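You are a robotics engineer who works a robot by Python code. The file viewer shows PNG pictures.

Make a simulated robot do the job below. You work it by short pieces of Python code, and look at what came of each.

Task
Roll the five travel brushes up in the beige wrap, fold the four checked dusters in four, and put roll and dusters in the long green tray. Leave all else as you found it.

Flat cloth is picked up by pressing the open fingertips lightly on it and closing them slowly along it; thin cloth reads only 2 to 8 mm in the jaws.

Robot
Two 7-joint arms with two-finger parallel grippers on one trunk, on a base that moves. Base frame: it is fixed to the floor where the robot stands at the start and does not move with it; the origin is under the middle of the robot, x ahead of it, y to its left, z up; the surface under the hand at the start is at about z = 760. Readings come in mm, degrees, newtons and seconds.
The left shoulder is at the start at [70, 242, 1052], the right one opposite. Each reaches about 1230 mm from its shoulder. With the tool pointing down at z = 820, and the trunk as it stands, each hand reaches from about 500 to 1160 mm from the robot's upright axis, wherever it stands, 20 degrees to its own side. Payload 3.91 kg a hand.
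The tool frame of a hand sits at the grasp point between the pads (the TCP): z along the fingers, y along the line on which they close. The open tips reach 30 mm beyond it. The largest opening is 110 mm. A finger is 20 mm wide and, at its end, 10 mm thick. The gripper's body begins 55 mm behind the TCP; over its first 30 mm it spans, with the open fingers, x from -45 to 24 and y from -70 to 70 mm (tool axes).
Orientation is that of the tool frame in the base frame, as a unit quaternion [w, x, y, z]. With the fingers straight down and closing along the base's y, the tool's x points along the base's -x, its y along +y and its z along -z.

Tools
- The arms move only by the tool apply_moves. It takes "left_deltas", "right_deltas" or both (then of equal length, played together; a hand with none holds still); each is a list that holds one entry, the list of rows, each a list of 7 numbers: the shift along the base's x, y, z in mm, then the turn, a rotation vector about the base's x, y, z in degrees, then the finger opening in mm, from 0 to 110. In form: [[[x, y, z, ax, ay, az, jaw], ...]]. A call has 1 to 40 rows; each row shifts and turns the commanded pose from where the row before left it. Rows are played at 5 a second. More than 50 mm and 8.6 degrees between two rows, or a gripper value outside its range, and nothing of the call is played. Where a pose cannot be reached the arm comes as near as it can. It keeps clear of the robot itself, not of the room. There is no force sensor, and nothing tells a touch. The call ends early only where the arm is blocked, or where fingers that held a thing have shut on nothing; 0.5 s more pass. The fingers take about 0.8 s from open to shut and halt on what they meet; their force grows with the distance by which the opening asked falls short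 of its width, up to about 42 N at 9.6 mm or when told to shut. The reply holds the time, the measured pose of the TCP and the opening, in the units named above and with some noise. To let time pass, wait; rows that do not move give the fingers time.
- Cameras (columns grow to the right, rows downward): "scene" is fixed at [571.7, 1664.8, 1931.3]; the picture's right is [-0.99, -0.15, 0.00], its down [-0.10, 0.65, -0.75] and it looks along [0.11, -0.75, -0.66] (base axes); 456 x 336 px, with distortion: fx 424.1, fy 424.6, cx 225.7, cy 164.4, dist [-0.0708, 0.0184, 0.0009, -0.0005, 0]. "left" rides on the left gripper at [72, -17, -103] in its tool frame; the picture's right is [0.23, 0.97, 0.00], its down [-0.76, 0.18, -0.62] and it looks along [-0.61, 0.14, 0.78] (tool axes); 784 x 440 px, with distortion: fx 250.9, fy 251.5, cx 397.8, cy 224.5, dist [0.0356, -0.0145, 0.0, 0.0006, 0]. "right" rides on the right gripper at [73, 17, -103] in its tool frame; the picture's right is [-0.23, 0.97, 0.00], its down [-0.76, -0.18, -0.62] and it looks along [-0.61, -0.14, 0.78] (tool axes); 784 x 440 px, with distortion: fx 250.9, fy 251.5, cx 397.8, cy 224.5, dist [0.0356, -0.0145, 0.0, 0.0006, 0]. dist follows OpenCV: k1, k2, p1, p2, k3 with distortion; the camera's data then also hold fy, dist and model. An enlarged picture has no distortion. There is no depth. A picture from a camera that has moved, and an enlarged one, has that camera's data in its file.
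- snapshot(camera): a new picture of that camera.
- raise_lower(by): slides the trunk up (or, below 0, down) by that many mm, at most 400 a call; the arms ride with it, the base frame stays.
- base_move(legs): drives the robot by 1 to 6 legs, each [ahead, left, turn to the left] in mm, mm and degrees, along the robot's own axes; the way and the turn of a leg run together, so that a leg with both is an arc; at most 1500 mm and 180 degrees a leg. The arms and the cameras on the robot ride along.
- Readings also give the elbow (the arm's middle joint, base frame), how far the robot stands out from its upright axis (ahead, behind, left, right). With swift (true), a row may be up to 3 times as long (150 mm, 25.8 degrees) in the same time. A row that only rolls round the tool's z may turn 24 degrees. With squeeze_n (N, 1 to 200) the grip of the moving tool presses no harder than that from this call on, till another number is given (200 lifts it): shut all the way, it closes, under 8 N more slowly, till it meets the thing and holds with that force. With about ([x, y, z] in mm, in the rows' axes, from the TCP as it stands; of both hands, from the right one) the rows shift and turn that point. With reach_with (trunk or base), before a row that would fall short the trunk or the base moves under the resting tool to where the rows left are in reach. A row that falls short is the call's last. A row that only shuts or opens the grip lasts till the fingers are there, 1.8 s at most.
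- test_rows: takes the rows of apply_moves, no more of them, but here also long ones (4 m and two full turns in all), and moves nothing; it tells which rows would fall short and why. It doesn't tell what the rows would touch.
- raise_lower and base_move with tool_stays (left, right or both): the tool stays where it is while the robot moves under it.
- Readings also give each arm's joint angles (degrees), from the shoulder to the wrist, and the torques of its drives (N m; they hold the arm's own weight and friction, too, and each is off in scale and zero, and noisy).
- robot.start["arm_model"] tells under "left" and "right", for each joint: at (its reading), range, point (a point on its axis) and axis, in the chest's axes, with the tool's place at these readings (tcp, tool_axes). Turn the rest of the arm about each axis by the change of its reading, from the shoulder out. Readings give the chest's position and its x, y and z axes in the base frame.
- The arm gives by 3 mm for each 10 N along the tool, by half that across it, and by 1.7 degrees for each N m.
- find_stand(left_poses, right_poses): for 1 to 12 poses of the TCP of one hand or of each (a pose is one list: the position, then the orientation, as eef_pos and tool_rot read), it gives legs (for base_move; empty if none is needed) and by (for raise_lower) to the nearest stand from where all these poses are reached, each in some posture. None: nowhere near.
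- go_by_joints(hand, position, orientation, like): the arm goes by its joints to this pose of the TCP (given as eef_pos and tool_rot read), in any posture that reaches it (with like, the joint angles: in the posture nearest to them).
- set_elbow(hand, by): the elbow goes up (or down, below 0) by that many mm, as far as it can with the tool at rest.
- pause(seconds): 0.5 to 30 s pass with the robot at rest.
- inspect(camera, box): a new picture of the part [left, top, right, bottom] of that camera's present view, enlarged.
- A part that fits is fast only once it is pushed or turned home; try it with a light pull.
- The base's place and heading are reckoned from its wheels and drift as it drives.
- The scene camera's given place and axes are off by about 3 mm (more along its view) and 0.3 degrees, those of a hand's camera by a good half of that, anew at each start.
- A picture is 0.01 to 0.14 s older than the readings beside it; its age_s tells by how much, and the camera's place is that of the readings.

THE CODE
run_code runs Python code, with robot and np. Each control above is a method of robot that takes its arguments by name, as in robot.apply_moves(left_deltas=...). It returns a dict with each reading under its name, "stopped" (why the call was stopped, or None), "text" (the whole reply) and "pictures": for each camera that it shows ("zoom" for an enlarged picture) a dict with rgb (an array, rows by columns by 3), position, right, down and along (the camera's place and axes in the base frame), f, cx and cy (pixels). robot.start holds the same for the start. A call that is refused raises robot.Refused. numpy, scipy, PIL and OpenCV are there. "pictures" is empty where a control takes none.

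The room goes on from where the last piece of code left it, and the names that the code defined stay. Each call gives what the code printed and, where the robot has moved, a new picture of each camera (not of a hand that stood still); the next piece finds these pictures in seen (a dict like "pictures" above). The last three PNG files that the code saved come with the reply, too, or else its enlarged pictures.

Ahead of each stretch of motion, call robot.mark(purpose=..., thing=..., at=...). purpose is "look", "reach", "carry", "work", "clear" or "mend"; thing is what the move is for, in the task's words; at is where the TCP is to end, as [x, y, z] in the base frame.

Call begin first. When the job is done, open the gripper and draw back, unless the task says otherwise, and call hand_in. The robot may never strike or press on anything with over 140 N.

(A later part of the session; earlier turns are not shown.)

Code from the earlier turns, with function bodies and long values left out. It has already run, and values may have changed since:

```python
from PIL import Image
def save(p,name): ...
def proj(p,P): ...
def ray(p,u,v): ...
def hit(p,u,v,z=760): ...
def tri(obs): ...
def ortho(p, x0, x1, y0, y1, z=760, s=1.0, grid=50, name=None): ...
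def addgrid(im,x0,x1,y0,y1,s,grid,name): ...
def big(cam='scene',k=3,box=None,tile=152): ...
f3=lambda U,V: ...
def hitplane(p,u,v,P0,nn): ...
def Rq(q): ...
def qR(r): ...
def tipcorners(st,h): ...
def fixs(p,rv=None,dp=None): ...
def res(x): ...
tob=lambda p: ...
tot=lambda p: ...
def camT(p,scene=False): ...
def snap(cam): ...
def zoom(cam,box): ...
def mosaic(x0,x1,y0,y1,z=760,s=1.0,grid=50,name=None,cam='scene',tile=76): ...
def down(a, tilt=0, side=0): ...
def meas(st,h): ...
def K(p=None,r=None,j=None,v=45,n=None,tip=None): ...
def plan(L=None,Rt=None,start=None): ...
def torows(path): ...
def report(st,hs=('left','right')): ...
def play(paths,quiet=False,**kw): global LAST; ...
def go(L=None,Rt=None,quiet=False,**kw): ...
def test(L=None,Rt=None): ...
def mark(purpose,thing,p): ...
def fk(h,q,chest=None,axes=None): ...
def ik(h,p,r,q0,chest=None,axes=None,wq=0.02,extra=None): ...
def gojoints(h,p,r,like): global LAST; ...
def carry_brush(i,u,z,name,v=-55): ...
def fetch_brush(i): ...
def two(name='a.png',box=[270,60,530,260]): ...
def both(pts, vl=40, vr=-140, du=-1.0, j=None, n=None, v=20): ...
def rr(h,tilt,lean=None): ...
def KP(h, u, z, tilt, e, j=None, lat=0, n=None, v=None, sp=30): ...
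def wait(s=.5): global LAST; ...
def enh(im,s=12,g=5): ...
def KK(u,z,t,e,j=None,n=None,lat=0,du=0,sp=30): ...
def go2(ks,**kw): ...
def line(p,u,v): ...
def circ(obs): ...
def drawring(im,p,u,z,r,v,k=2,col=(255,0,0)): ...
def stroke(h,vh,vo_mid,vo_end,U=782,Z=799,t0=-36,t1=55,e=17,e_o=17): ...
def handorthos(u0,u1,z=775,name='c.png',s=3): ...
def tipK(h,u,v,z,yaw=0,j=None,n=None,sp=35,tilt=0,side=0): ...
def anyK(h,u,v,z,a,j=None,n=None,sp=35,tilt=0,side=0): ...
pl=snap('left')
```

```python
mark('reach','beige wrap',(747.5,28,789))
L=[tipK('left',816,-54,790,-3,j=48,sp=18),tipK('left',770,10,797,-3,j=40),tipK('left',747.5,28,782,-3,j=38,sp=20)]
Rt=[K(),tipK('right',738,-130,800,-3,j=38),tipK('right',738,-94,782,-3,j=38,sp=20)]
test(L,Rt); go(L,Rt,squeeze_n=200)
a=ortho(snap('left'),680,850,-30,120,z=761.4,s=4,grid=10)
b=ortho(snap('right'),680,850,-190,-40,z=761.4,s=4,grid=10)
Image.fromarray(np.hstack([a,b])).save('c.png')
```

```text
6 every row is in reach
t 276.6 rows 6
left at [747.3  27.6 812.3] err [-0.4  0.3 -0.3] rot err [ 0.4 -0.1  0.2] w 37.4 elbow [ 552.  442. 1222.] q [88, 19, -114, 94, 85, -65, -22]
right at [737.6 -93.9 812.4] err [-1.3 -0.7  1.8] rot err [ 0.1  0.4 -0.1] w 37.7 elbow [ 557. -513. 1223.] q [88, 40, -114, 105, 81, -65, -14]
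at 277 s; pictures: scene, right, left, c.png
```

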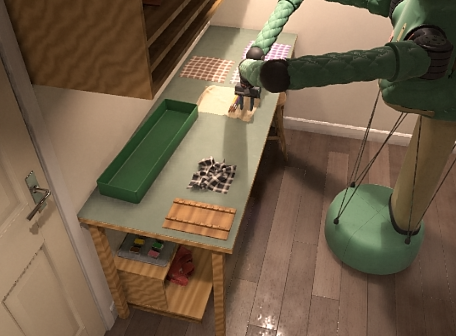

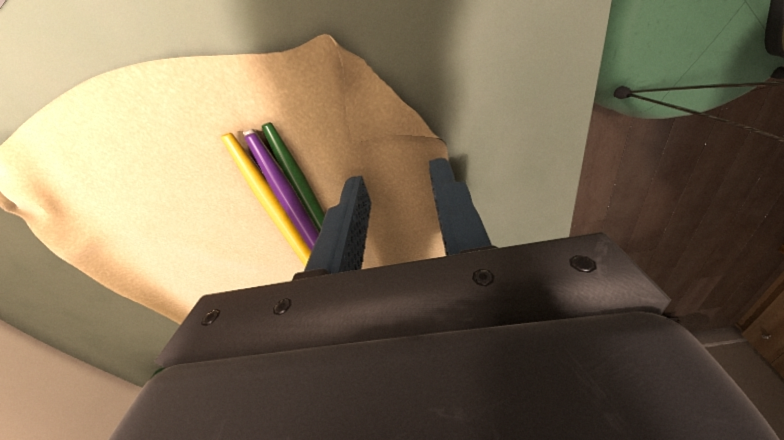

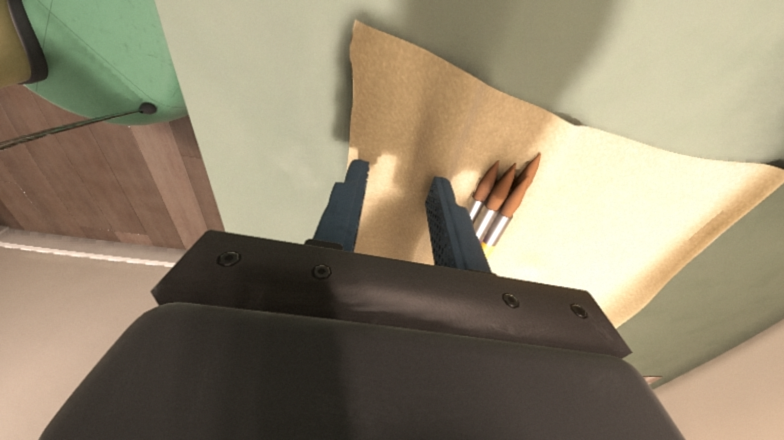

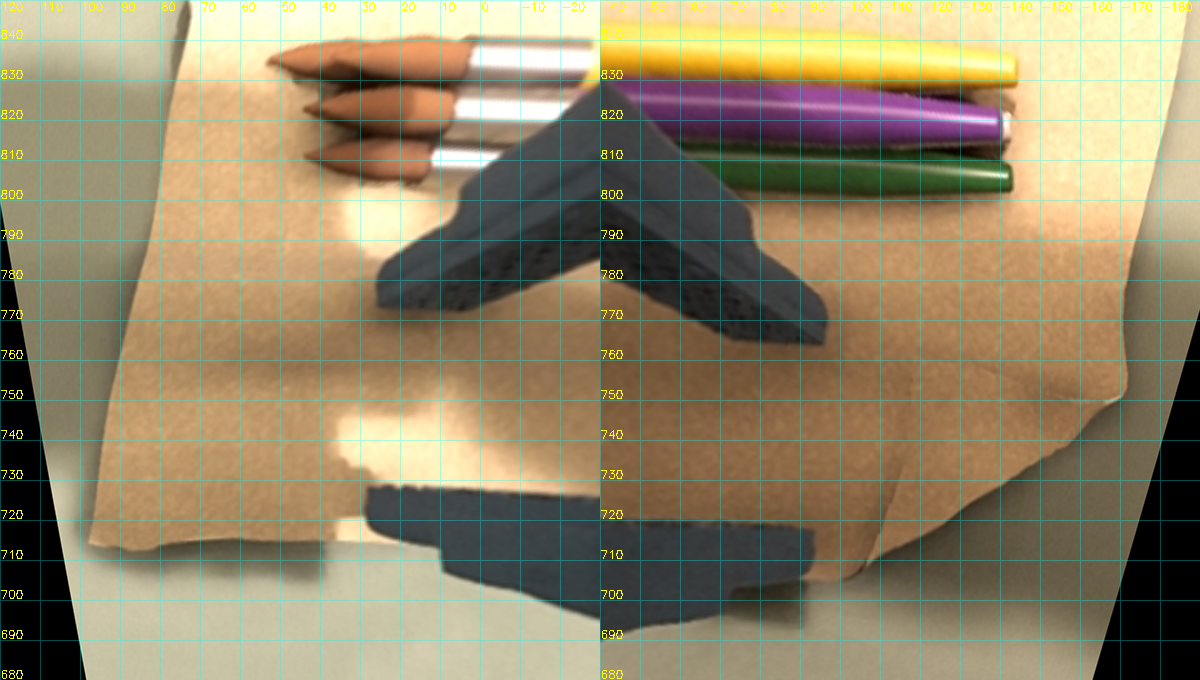

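```python
mark('reach','beige wrap',(763.5,28,789))
go([tipK('left',745.5,28,759.3,-3,j=38,sp=9)],[tipK('right',736,-92,759.3,-3,j=38,sp=9)])
go([tipK('left',763.4,27,759.3,-3,j=2.2,n=9)],[tipK('right',753.9,-93,759.3,-3,j=2.2,n=9)])
two('a.png')
m=mosaic(680,880,-160,120,768,4,20,'m.png',tile=50)
```

```text
t 277.7 rows 3
left at [745.2  27.5 791. ] err [-0.5  0.2  1.1] rot err [0.3 0.  0.2] w 37.1 elbow [ 552.  439. 1207.] q [86, 19, -114, 93, 84, -65, -22]
right at [735.8 -92.1 791.3] err [-1.1 -0.9  3.4] rot err [ 0.2  0.2 -0.1] w 37.7 elbow [ 558. -509. 1210.] q [86, 39, -114, 104, 79, -64, -14]
t 280.2 rows 9
left at [763.6  26.5 791. ] err [-0.   0.2  1.1] rot err [-0.1  0.2 -0. ] w 2.4 elbow [ 554.  433. 1202.] q [86, 18, -114, 90, 85, -65, -24]
right at [753.5 -92.1 791.3] err [-1.3  0.1  3.4] rot err [0.3 0.2 0.1] w 2.4 elbow [ 561. -503. 1208.] q [86, 39, -114, 101, 80, -64, -16]
at 280 s; pictures: scene, right, left, a.png, m.png
```

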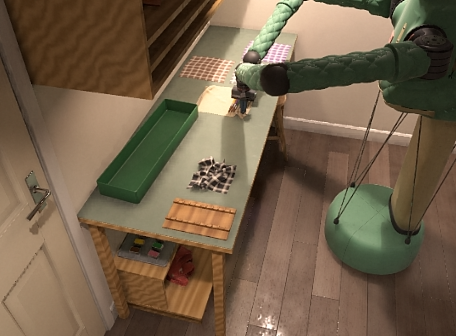

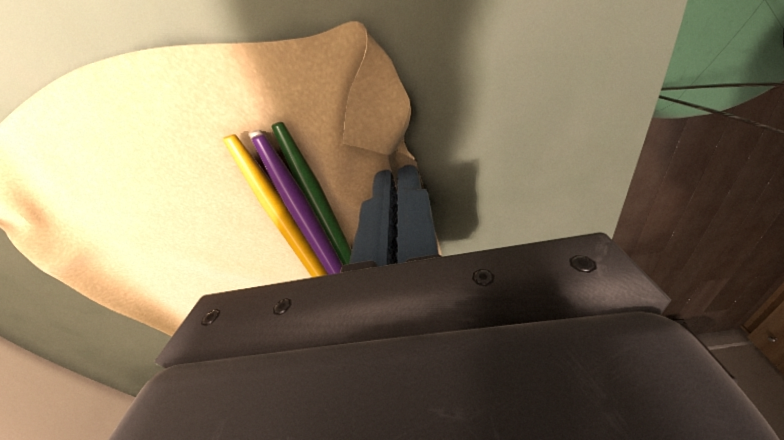

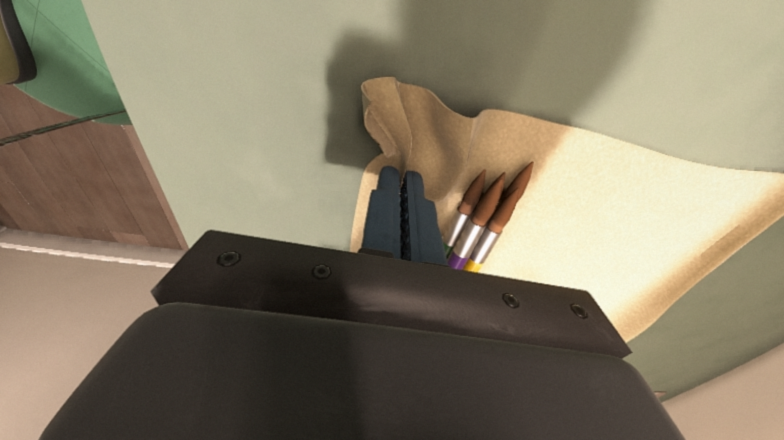

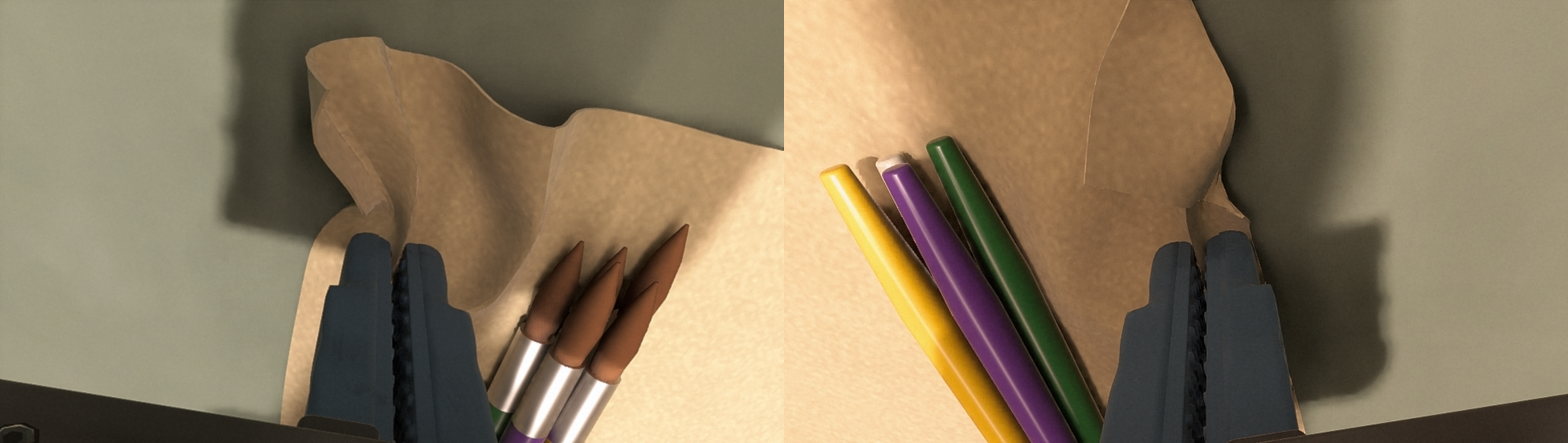

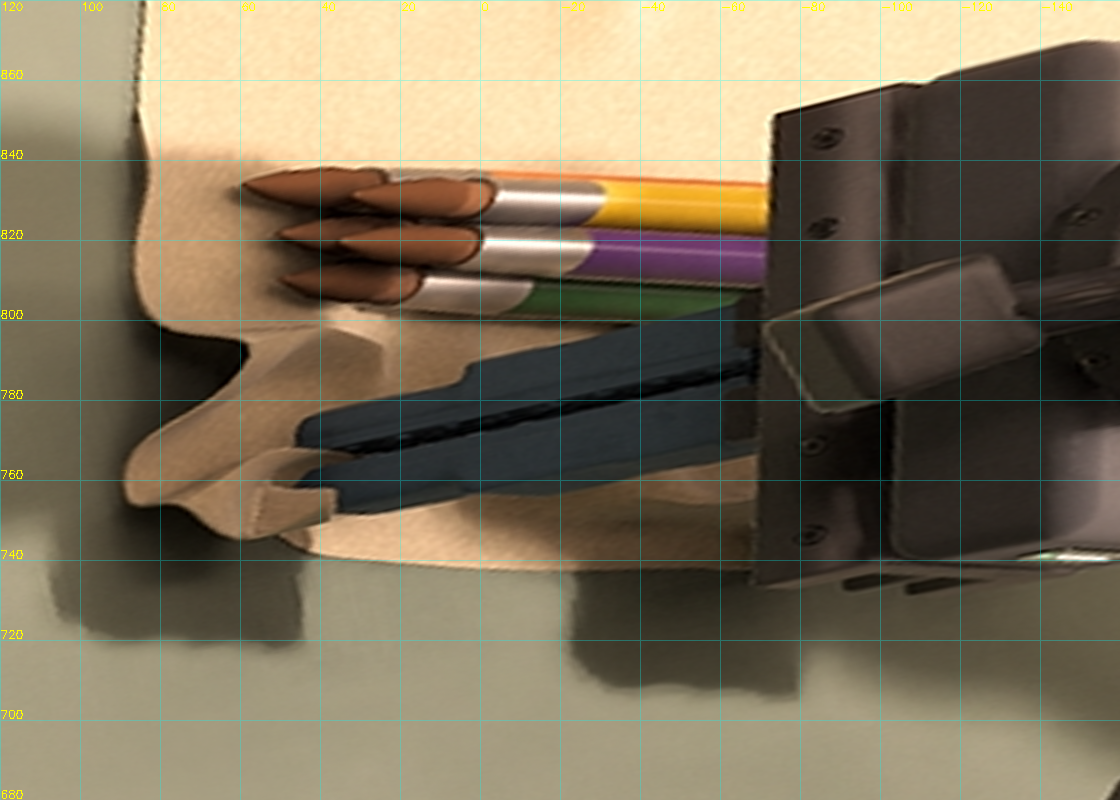

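```python
mark('work','beige wrap',(840,27,815))
ugL,ugR=808.8,803
path=[(-43,768,0),(-31,787,8),(-9,797,20),(6,795,30),(14,790.5,35)]
L=[tipK('left',ugL+d,27,z,-3,tilt=t,sp=10) for d,z,t in path]
Rt=[tipK('right',ugR+d-(3 if i<2 else 0),-93,z,-3,tilt=t,sp=10) for i,(d,z,t) in enumerate(path)]
test(L,Rt); go(L,Rt)
two('a.png',box=[250,20,560,270])
m=mosaic(740,920,-180,120,775,3.5,20,'m.png',tile=50)
```

```text
10 every row is in reach
t 282.7 rows 10
left at [839.8  26.6 815.3] err [-0.4  0.3 -0.4] rot err [0.2 0.3 0.2] w 2.0 elbow [ 574.  326. 1154.] q [80, 7, -107, 55, 116, -96, -52]
right at [833.7 -92.6 815.5] err [-1.4 -0.4  1.8] rot err [ 0.1  0.5 -0.1] w 2.4 elbow [ 598. -412. 1179.] q [82, 28, -108, 70, 116, -91, -43]
at 283 s; pictures: scene, right, left, a.png, m.png
```

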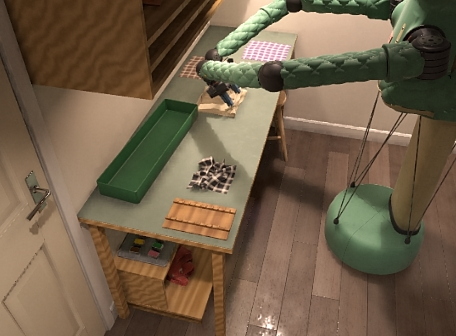

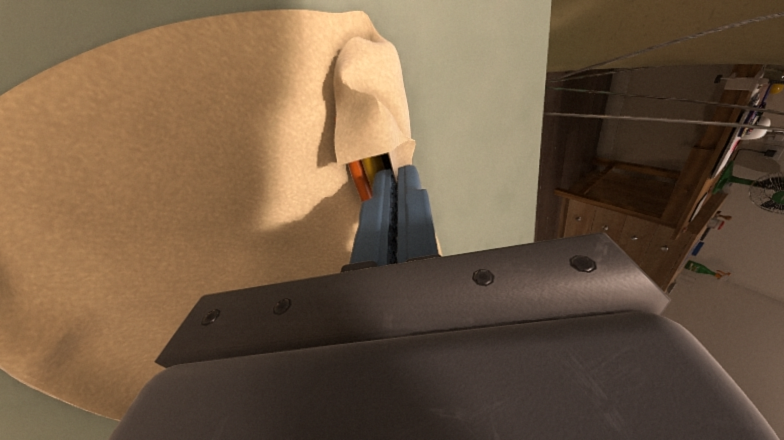

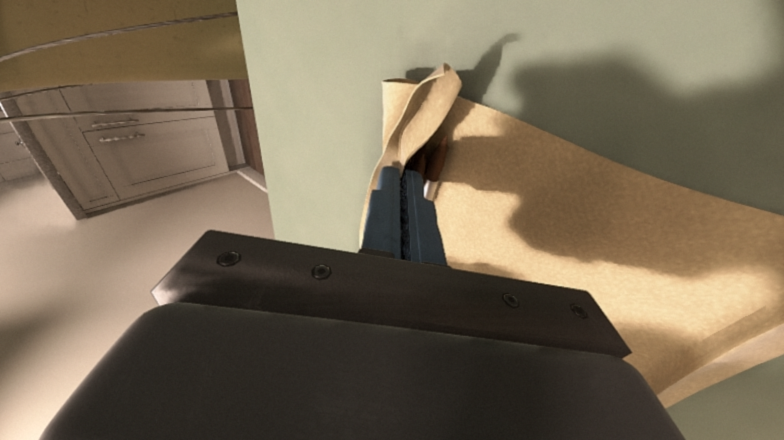

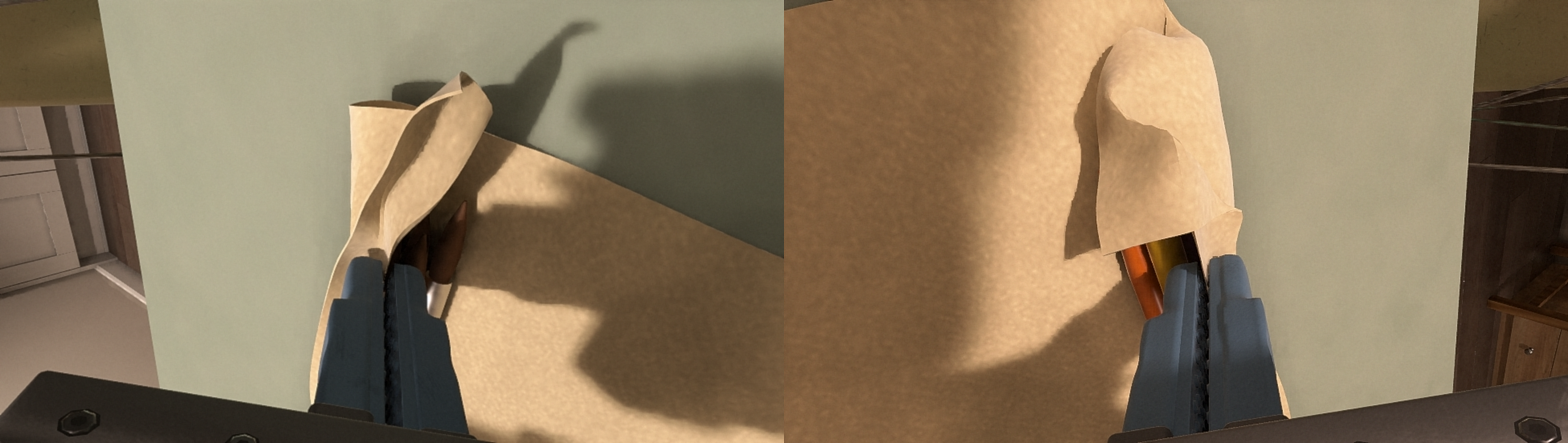

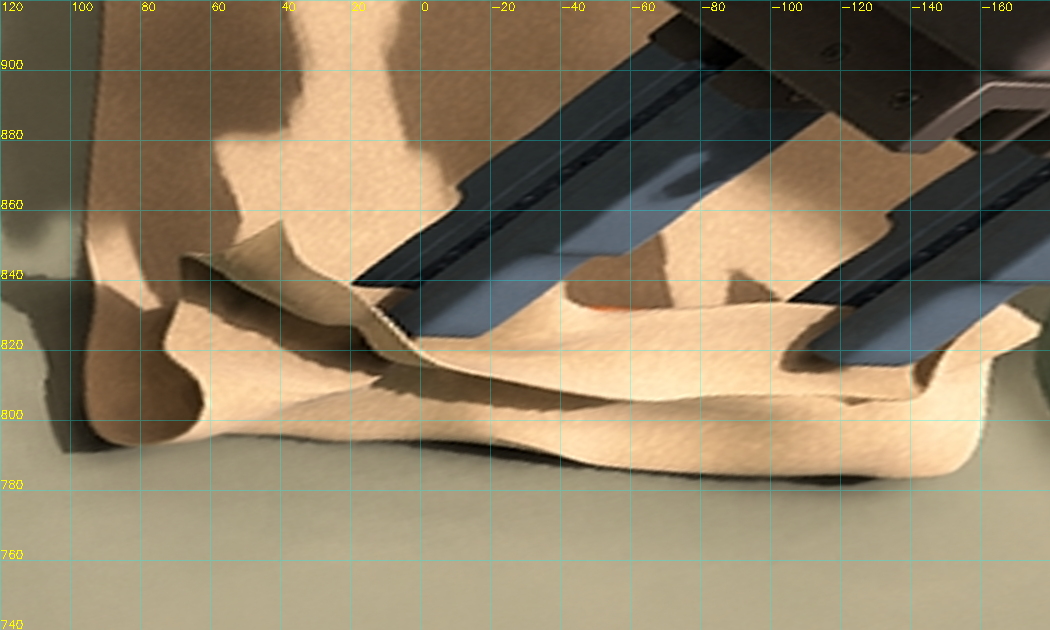

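```python
go([tipK('left',ugL+25,27,787.5,-3,tilt=38,sp=6)],[tipK('right',ugR+28,-93,787,-3,tilt=38,sp=6)])
two('a.png',box=[250,20,560,270])
mark('clear','beige wrap',(905,27,830))
L=[tipK('left',ugL+37,27,785,-3,tilt=36,j=18,n=3),tipK('left',ugL+68,27,783,-3,tilt=25,j=26,sp=12),tipK('left',ugL+90,27,800,-3,tilt=12,j=34,sp=20)]
Rt=[tipK('right',ugR+40,-93,785,-3,tilt=36,j=18,n=3),tipK('right',ugR+71,-93,783,-3,tilt=25,j=26,sp=12),tipK('right',ugR+93,-100,800,-3,tilt=12,j=34,sp=20)]
go(L,Rt)
two('b.png',box=[200,20,600,280])
m=mosaic(740,920,-180,120,775,3.5,20,'m.png',tile=50)
```

```text
t 283.9 rows 3
left at [852.2  26.1 810.8] err [-0.2 -0.2 -0.9] rot err [-0.3  0.3  0.2] w 2.0 elbow [ 574.  301. 1142.] q [79, 4, -106, 49, 117, -99, -55]
right at [848.8 -92.7 810.5] err [-1.6 -0.5  1.3] rot err [ 0.1  0.  -0. ] w 2.4 elbow [ 604. -393. 1168.] q [81, 26, -108, 65, 118, -95, -46]
t 285.8 rows 7
left at [905.1  26.2 830.1] err [-0.2 -0.1  0.2] rot err [ 0.1 -0.1 -0.3] w 34.3 elbow [ 578.  338. 1192.] q [84, 8, -109, 59, 104, -78, -50]
right at [ 901.  -100.3  830.1] err [-2.1 -1.1  2.2] rot err [-0.1  0.2  0.2] w 34.3 elbow [ 598. -427. 1210.] q [86, 30, -110, 74, 102, -76, -41]
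at 286 s; pictures: scene, right, left, a.png, b.png, m.png
```

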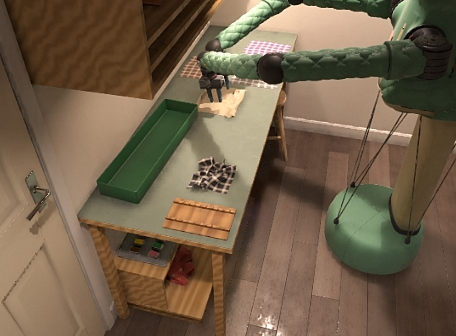

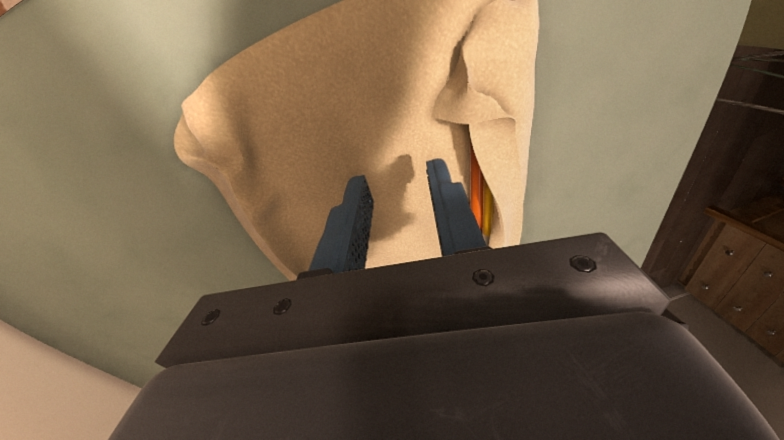

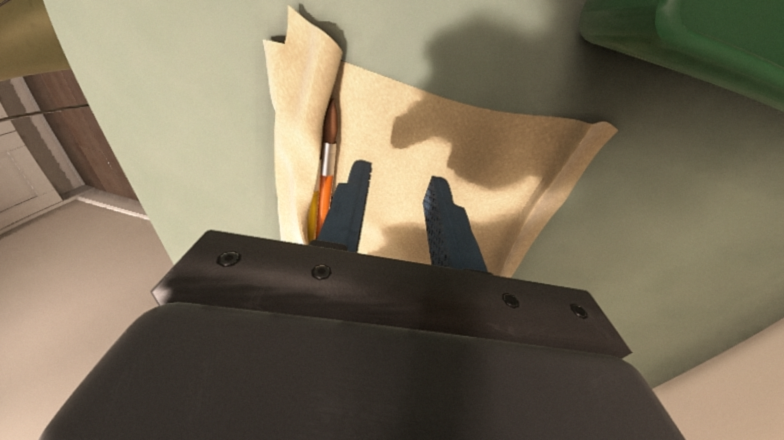

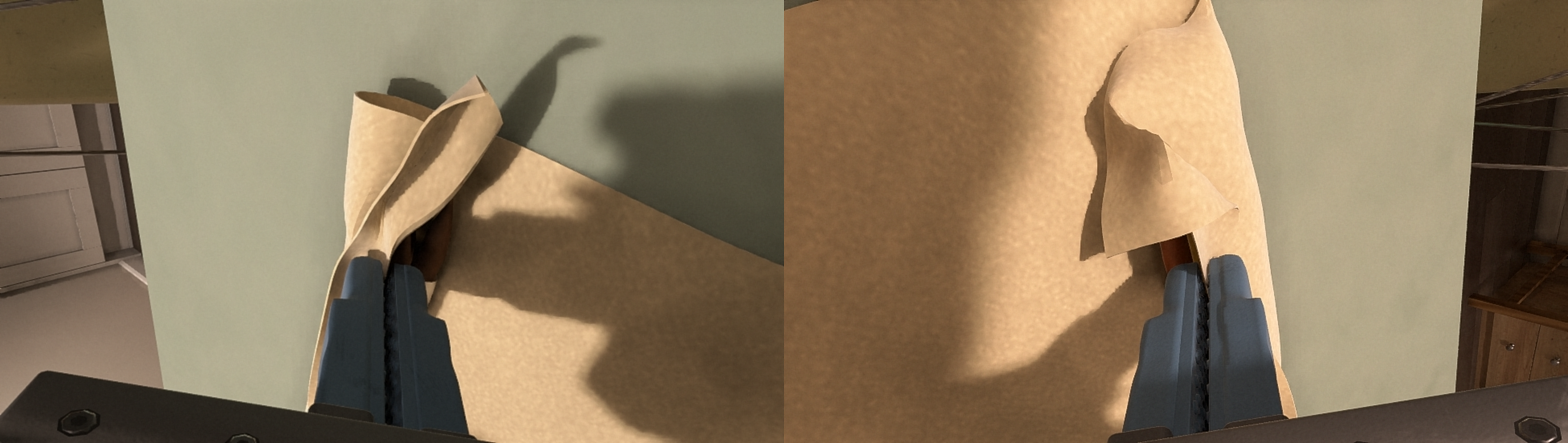

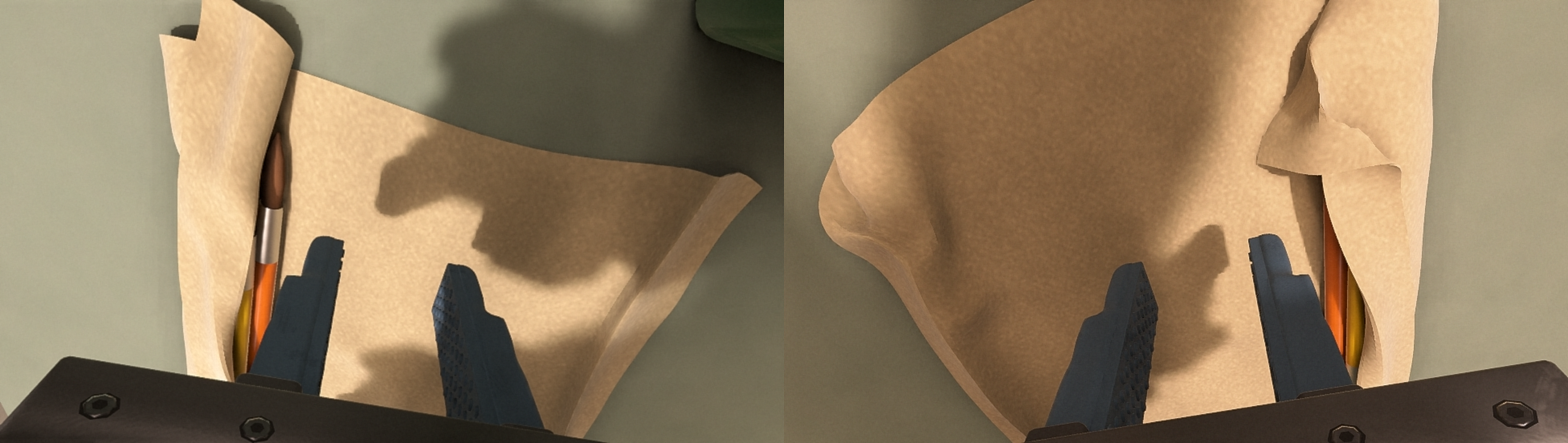

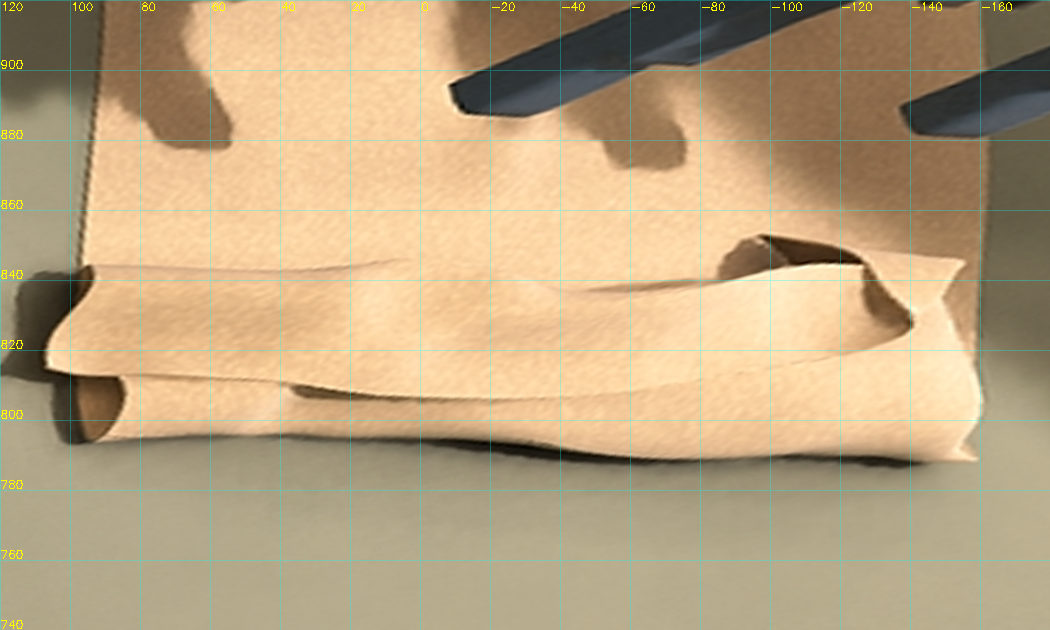

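```python
mark('work','beige wrap',(780,25,820))
L=[tipK('left',840,27,812,-3,j=14,sp=35),tipK('left',782,27,795,-3,j=0,sp=25)]
Rt=[tipK('right',835,-95,812,-3,j=14,sp=35),tipK('right',776,-93,795,-3,j=0,sp=25)]
go(L,Rt)
a,b=two('b.png',box=[300,30,560,270])
pl=snap('left');pr=snap('right')
a1=ortho(pl,760,880,-30,110,z=786,s=5,grid=10); b1=ortho(pr,760,880,-180,-40,z=786,s=5,grid=10)
Image.fromarray(np.hstack([a1,b1])).save('c.png')
m=mosaic(760,880,-180,120,786,4.5,10,'m.png',tile=50)
```

```text
t 287.2 rows 5
left at [782.1  26.3 825.5] err [-0.1  0.  -0.1] rot err [-0.   0.2  0.1] w 0.0 elbow [ 558.  425. 1239.] q [90, 17, -115, 89, 90, -64, -26]
right at [775.4 -93.3 825.4] err [-1.5 -1.1  1.8] rot err [0.2 0.  0.1] w 0.0 elbow [ 565. -500. 1237.] q [90, 38, -115, 100, 84, -65, -18]
at 287 s; pictures: scene, right, left, b.png, c.png, m.png
```

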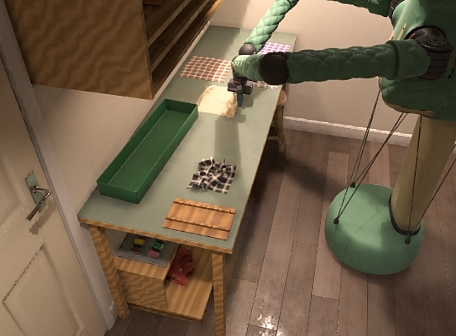

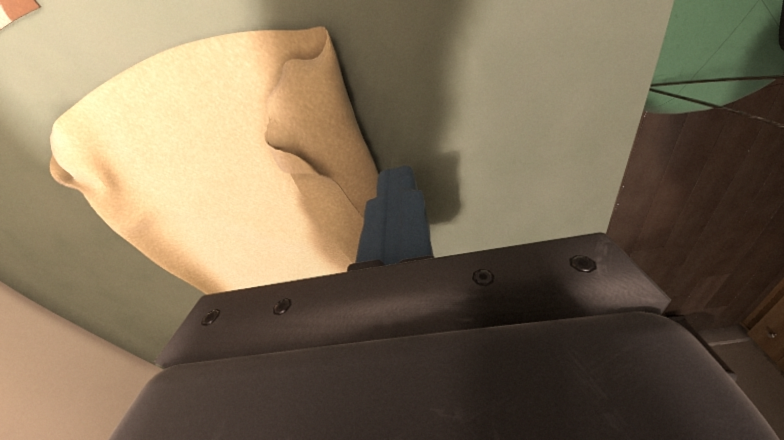

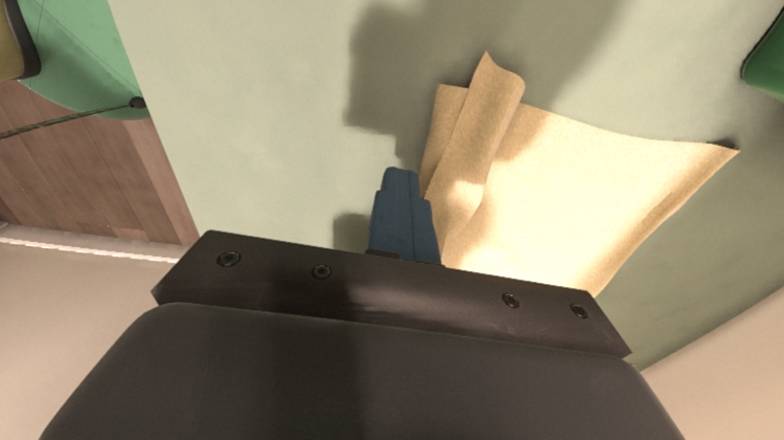

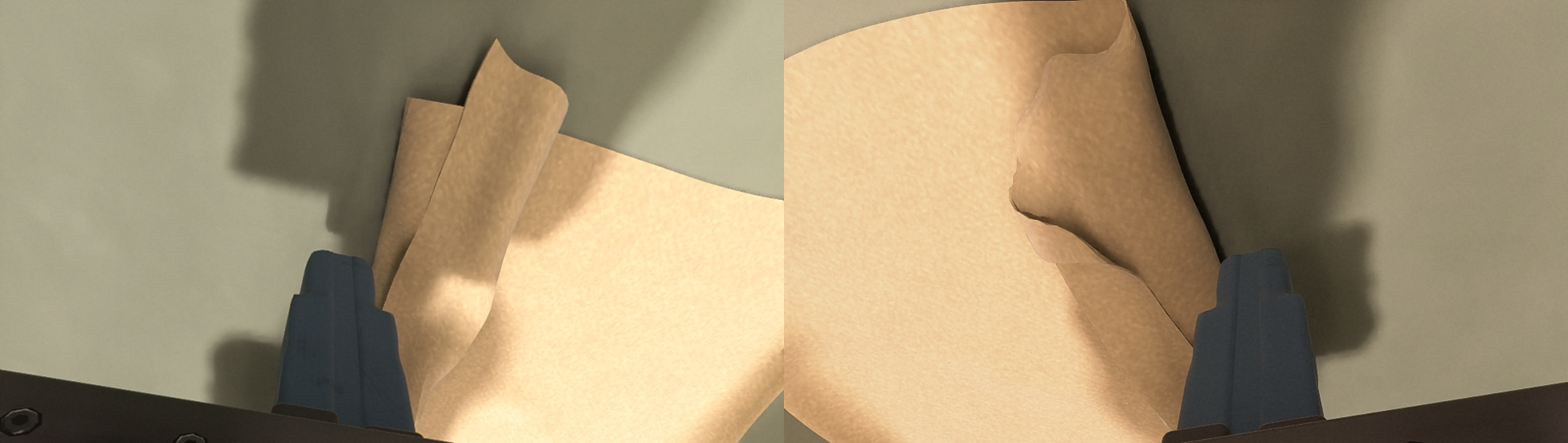

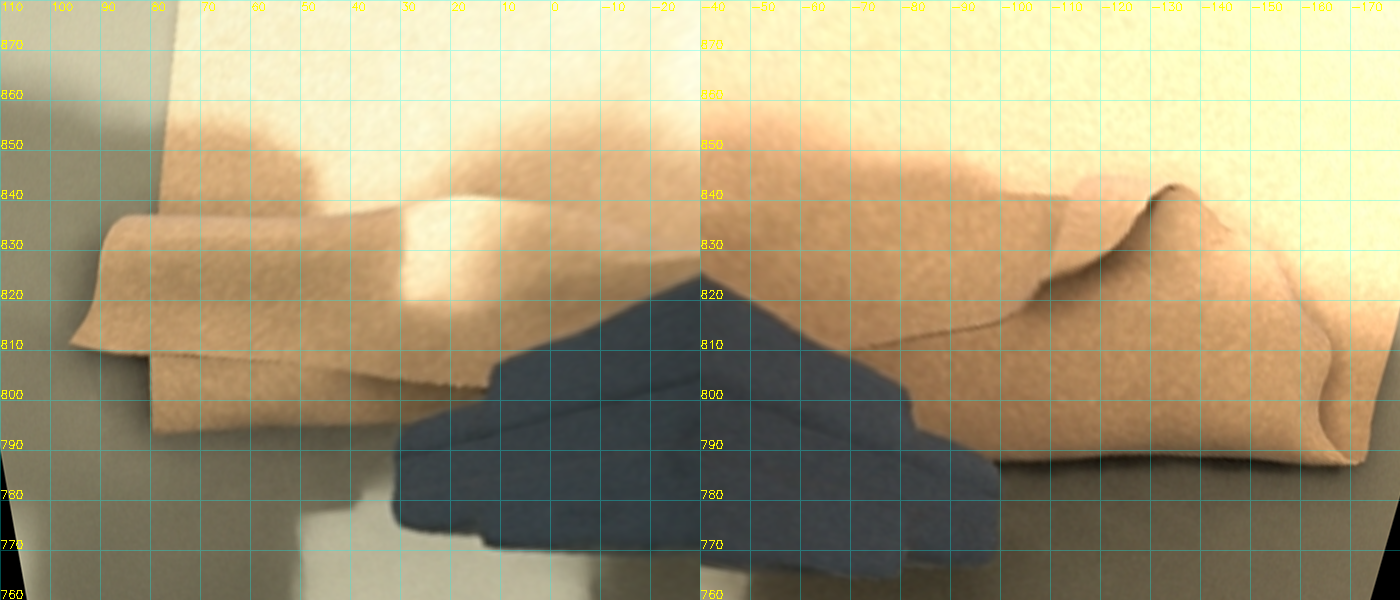

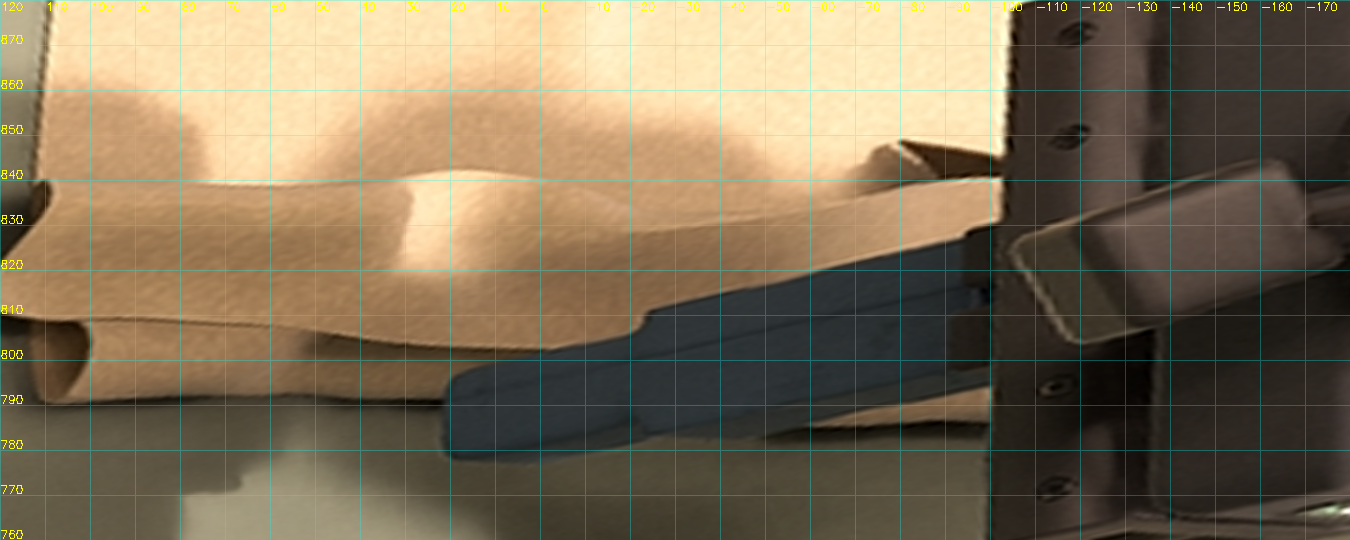

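```python
mark('work','beige wrap',(870,12,810))
L=[tipK('left',u,12,z,-3,sp=s) for u,z,s in [(783,781.5,14),(797,782.5,8),(804,785.3,6),(835,785.3,9),(852,779,9),(868,778,10),(890,800,18)]]
Rt=[tipK('right',u,-108,z,-3,sp=s) for u,z,s in [(778,787,14),(792,786.5,8),(799,786.3,6),(830,786.3,9),(848,781,9),(864,779,10),(886,800,18)]]
go(L,Rt)
a,b=two('b.png',box=[200,10,600,280])
m=mosaic(760,900,-180,120,775,4.5,10,'m.png',tile=50)
```

```text
t 290.5 rows 14
left at [889.9  11.4 830.1] err [-0.3  0.1 -0.5] rot err [-0.   0.2  0.1] w 0.0 elbow [ 575.  364. 1218.] q [87, 11, -112, 70, 95, -67, -39]
right at [ 885.1 -108.3  830.3] err [-1.8 -1.1  1.7] rot err [0.2 0.2 0.1] w 0.0 elbow [ 583. -464. 1231.] q [88, 34, -113, 84, 91, -66, -32]
at 290 s; pictures: scene, right, left, b.png, m.png
```

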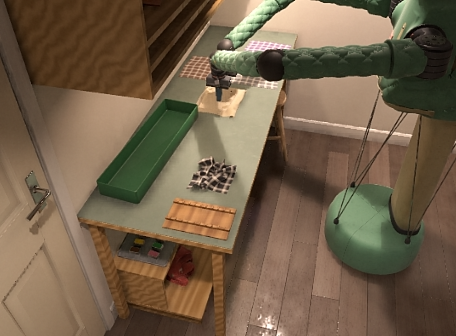

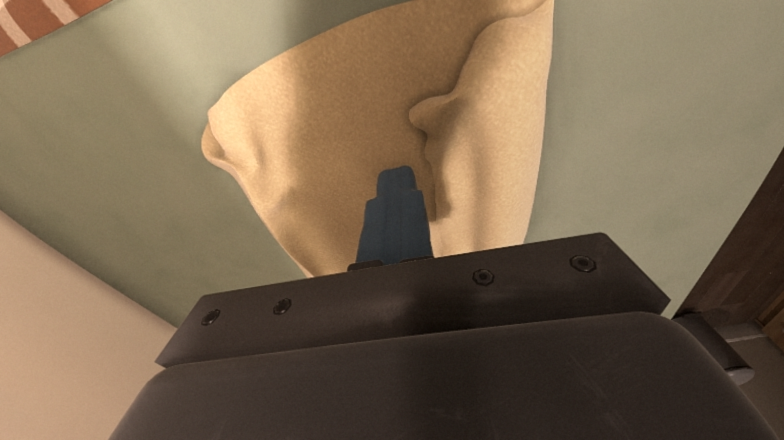

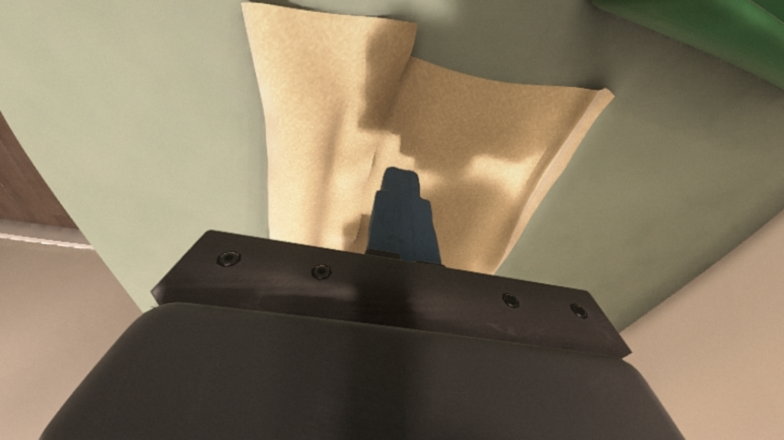

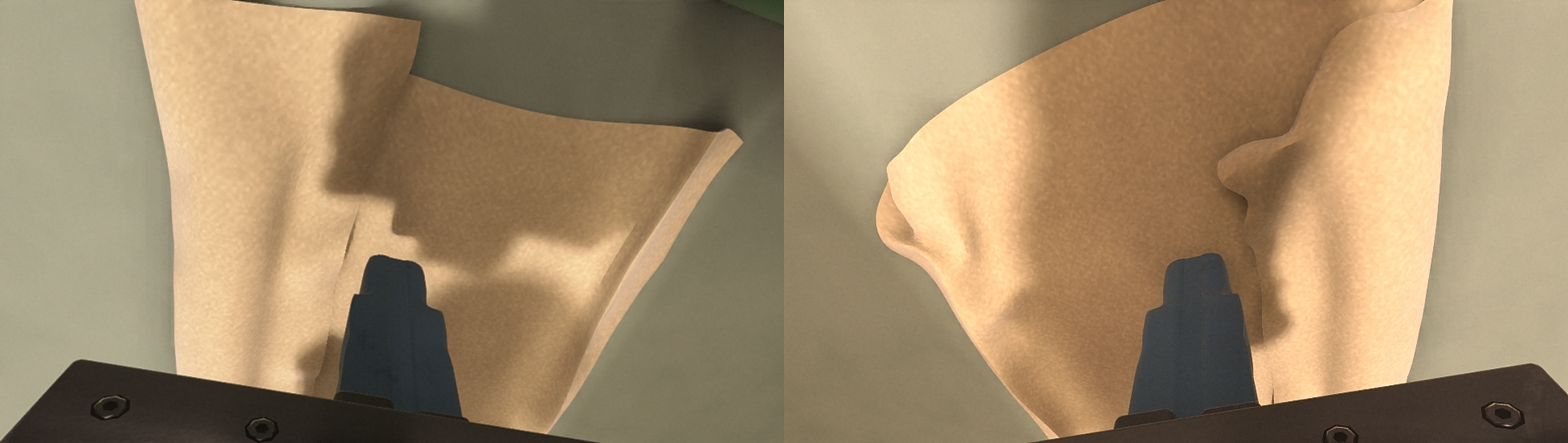

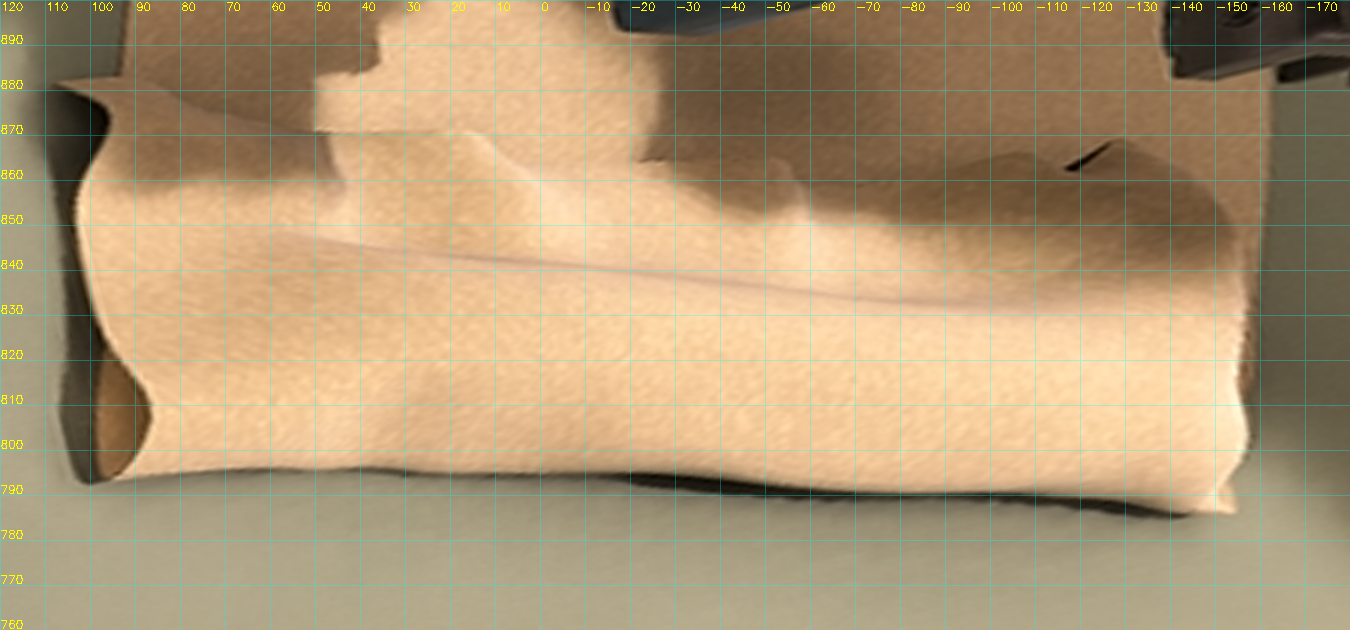

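```python
mark('reach','beige wrap',(997,12,795))
L=[tipK('left',950,12,803,-1,j=16,sp=35),tipK('left',990,12,792,0,j=26,sp=25)]
Rt=[tipK('right',950,-110,803,-1,j=16,sp=35),tipK('right',990,-110,792,0,j=26,sp=25)]
test(L,Rt); go(L,Rt)
a,b=two('b.png',box=[280,40,540,280])
pl=snap('left');pr=snap('right')
a1=ortho(pl,940,1050,-40,100,z=765,s=5,grid=10); b1=ortho(pr,940,1050,-200,-60,z=765,s=5,grid=10)
Image.fromarray(np.hstack([a1,b1])).save('c.png')
m=mosaic(760,1050,-200,120,765,3.5,20,'m.png',tile=50)
```

```text
4 every row is in reach
t 292.9 rows 4
left at [990.5  11.9 822.7] err [0.3 0.6 0.1] rot err [0.2 0.2 0.2] w 25.8 elbow [ 583.  279. 1180.] q [84, 2, -110, 46, 99, -71, -51]
right at [ 989.8 -110.2  822.8] err [-1.1 -1.   2.2] rot err [0.2 0.4 0.2] w 26.5 elbow [ 607. -398. 1202.] q [86, 26, -110, 64, 96, -69, -48]
at 293 s; pictures: scene, right, left, b.png, c.png, m.png
```

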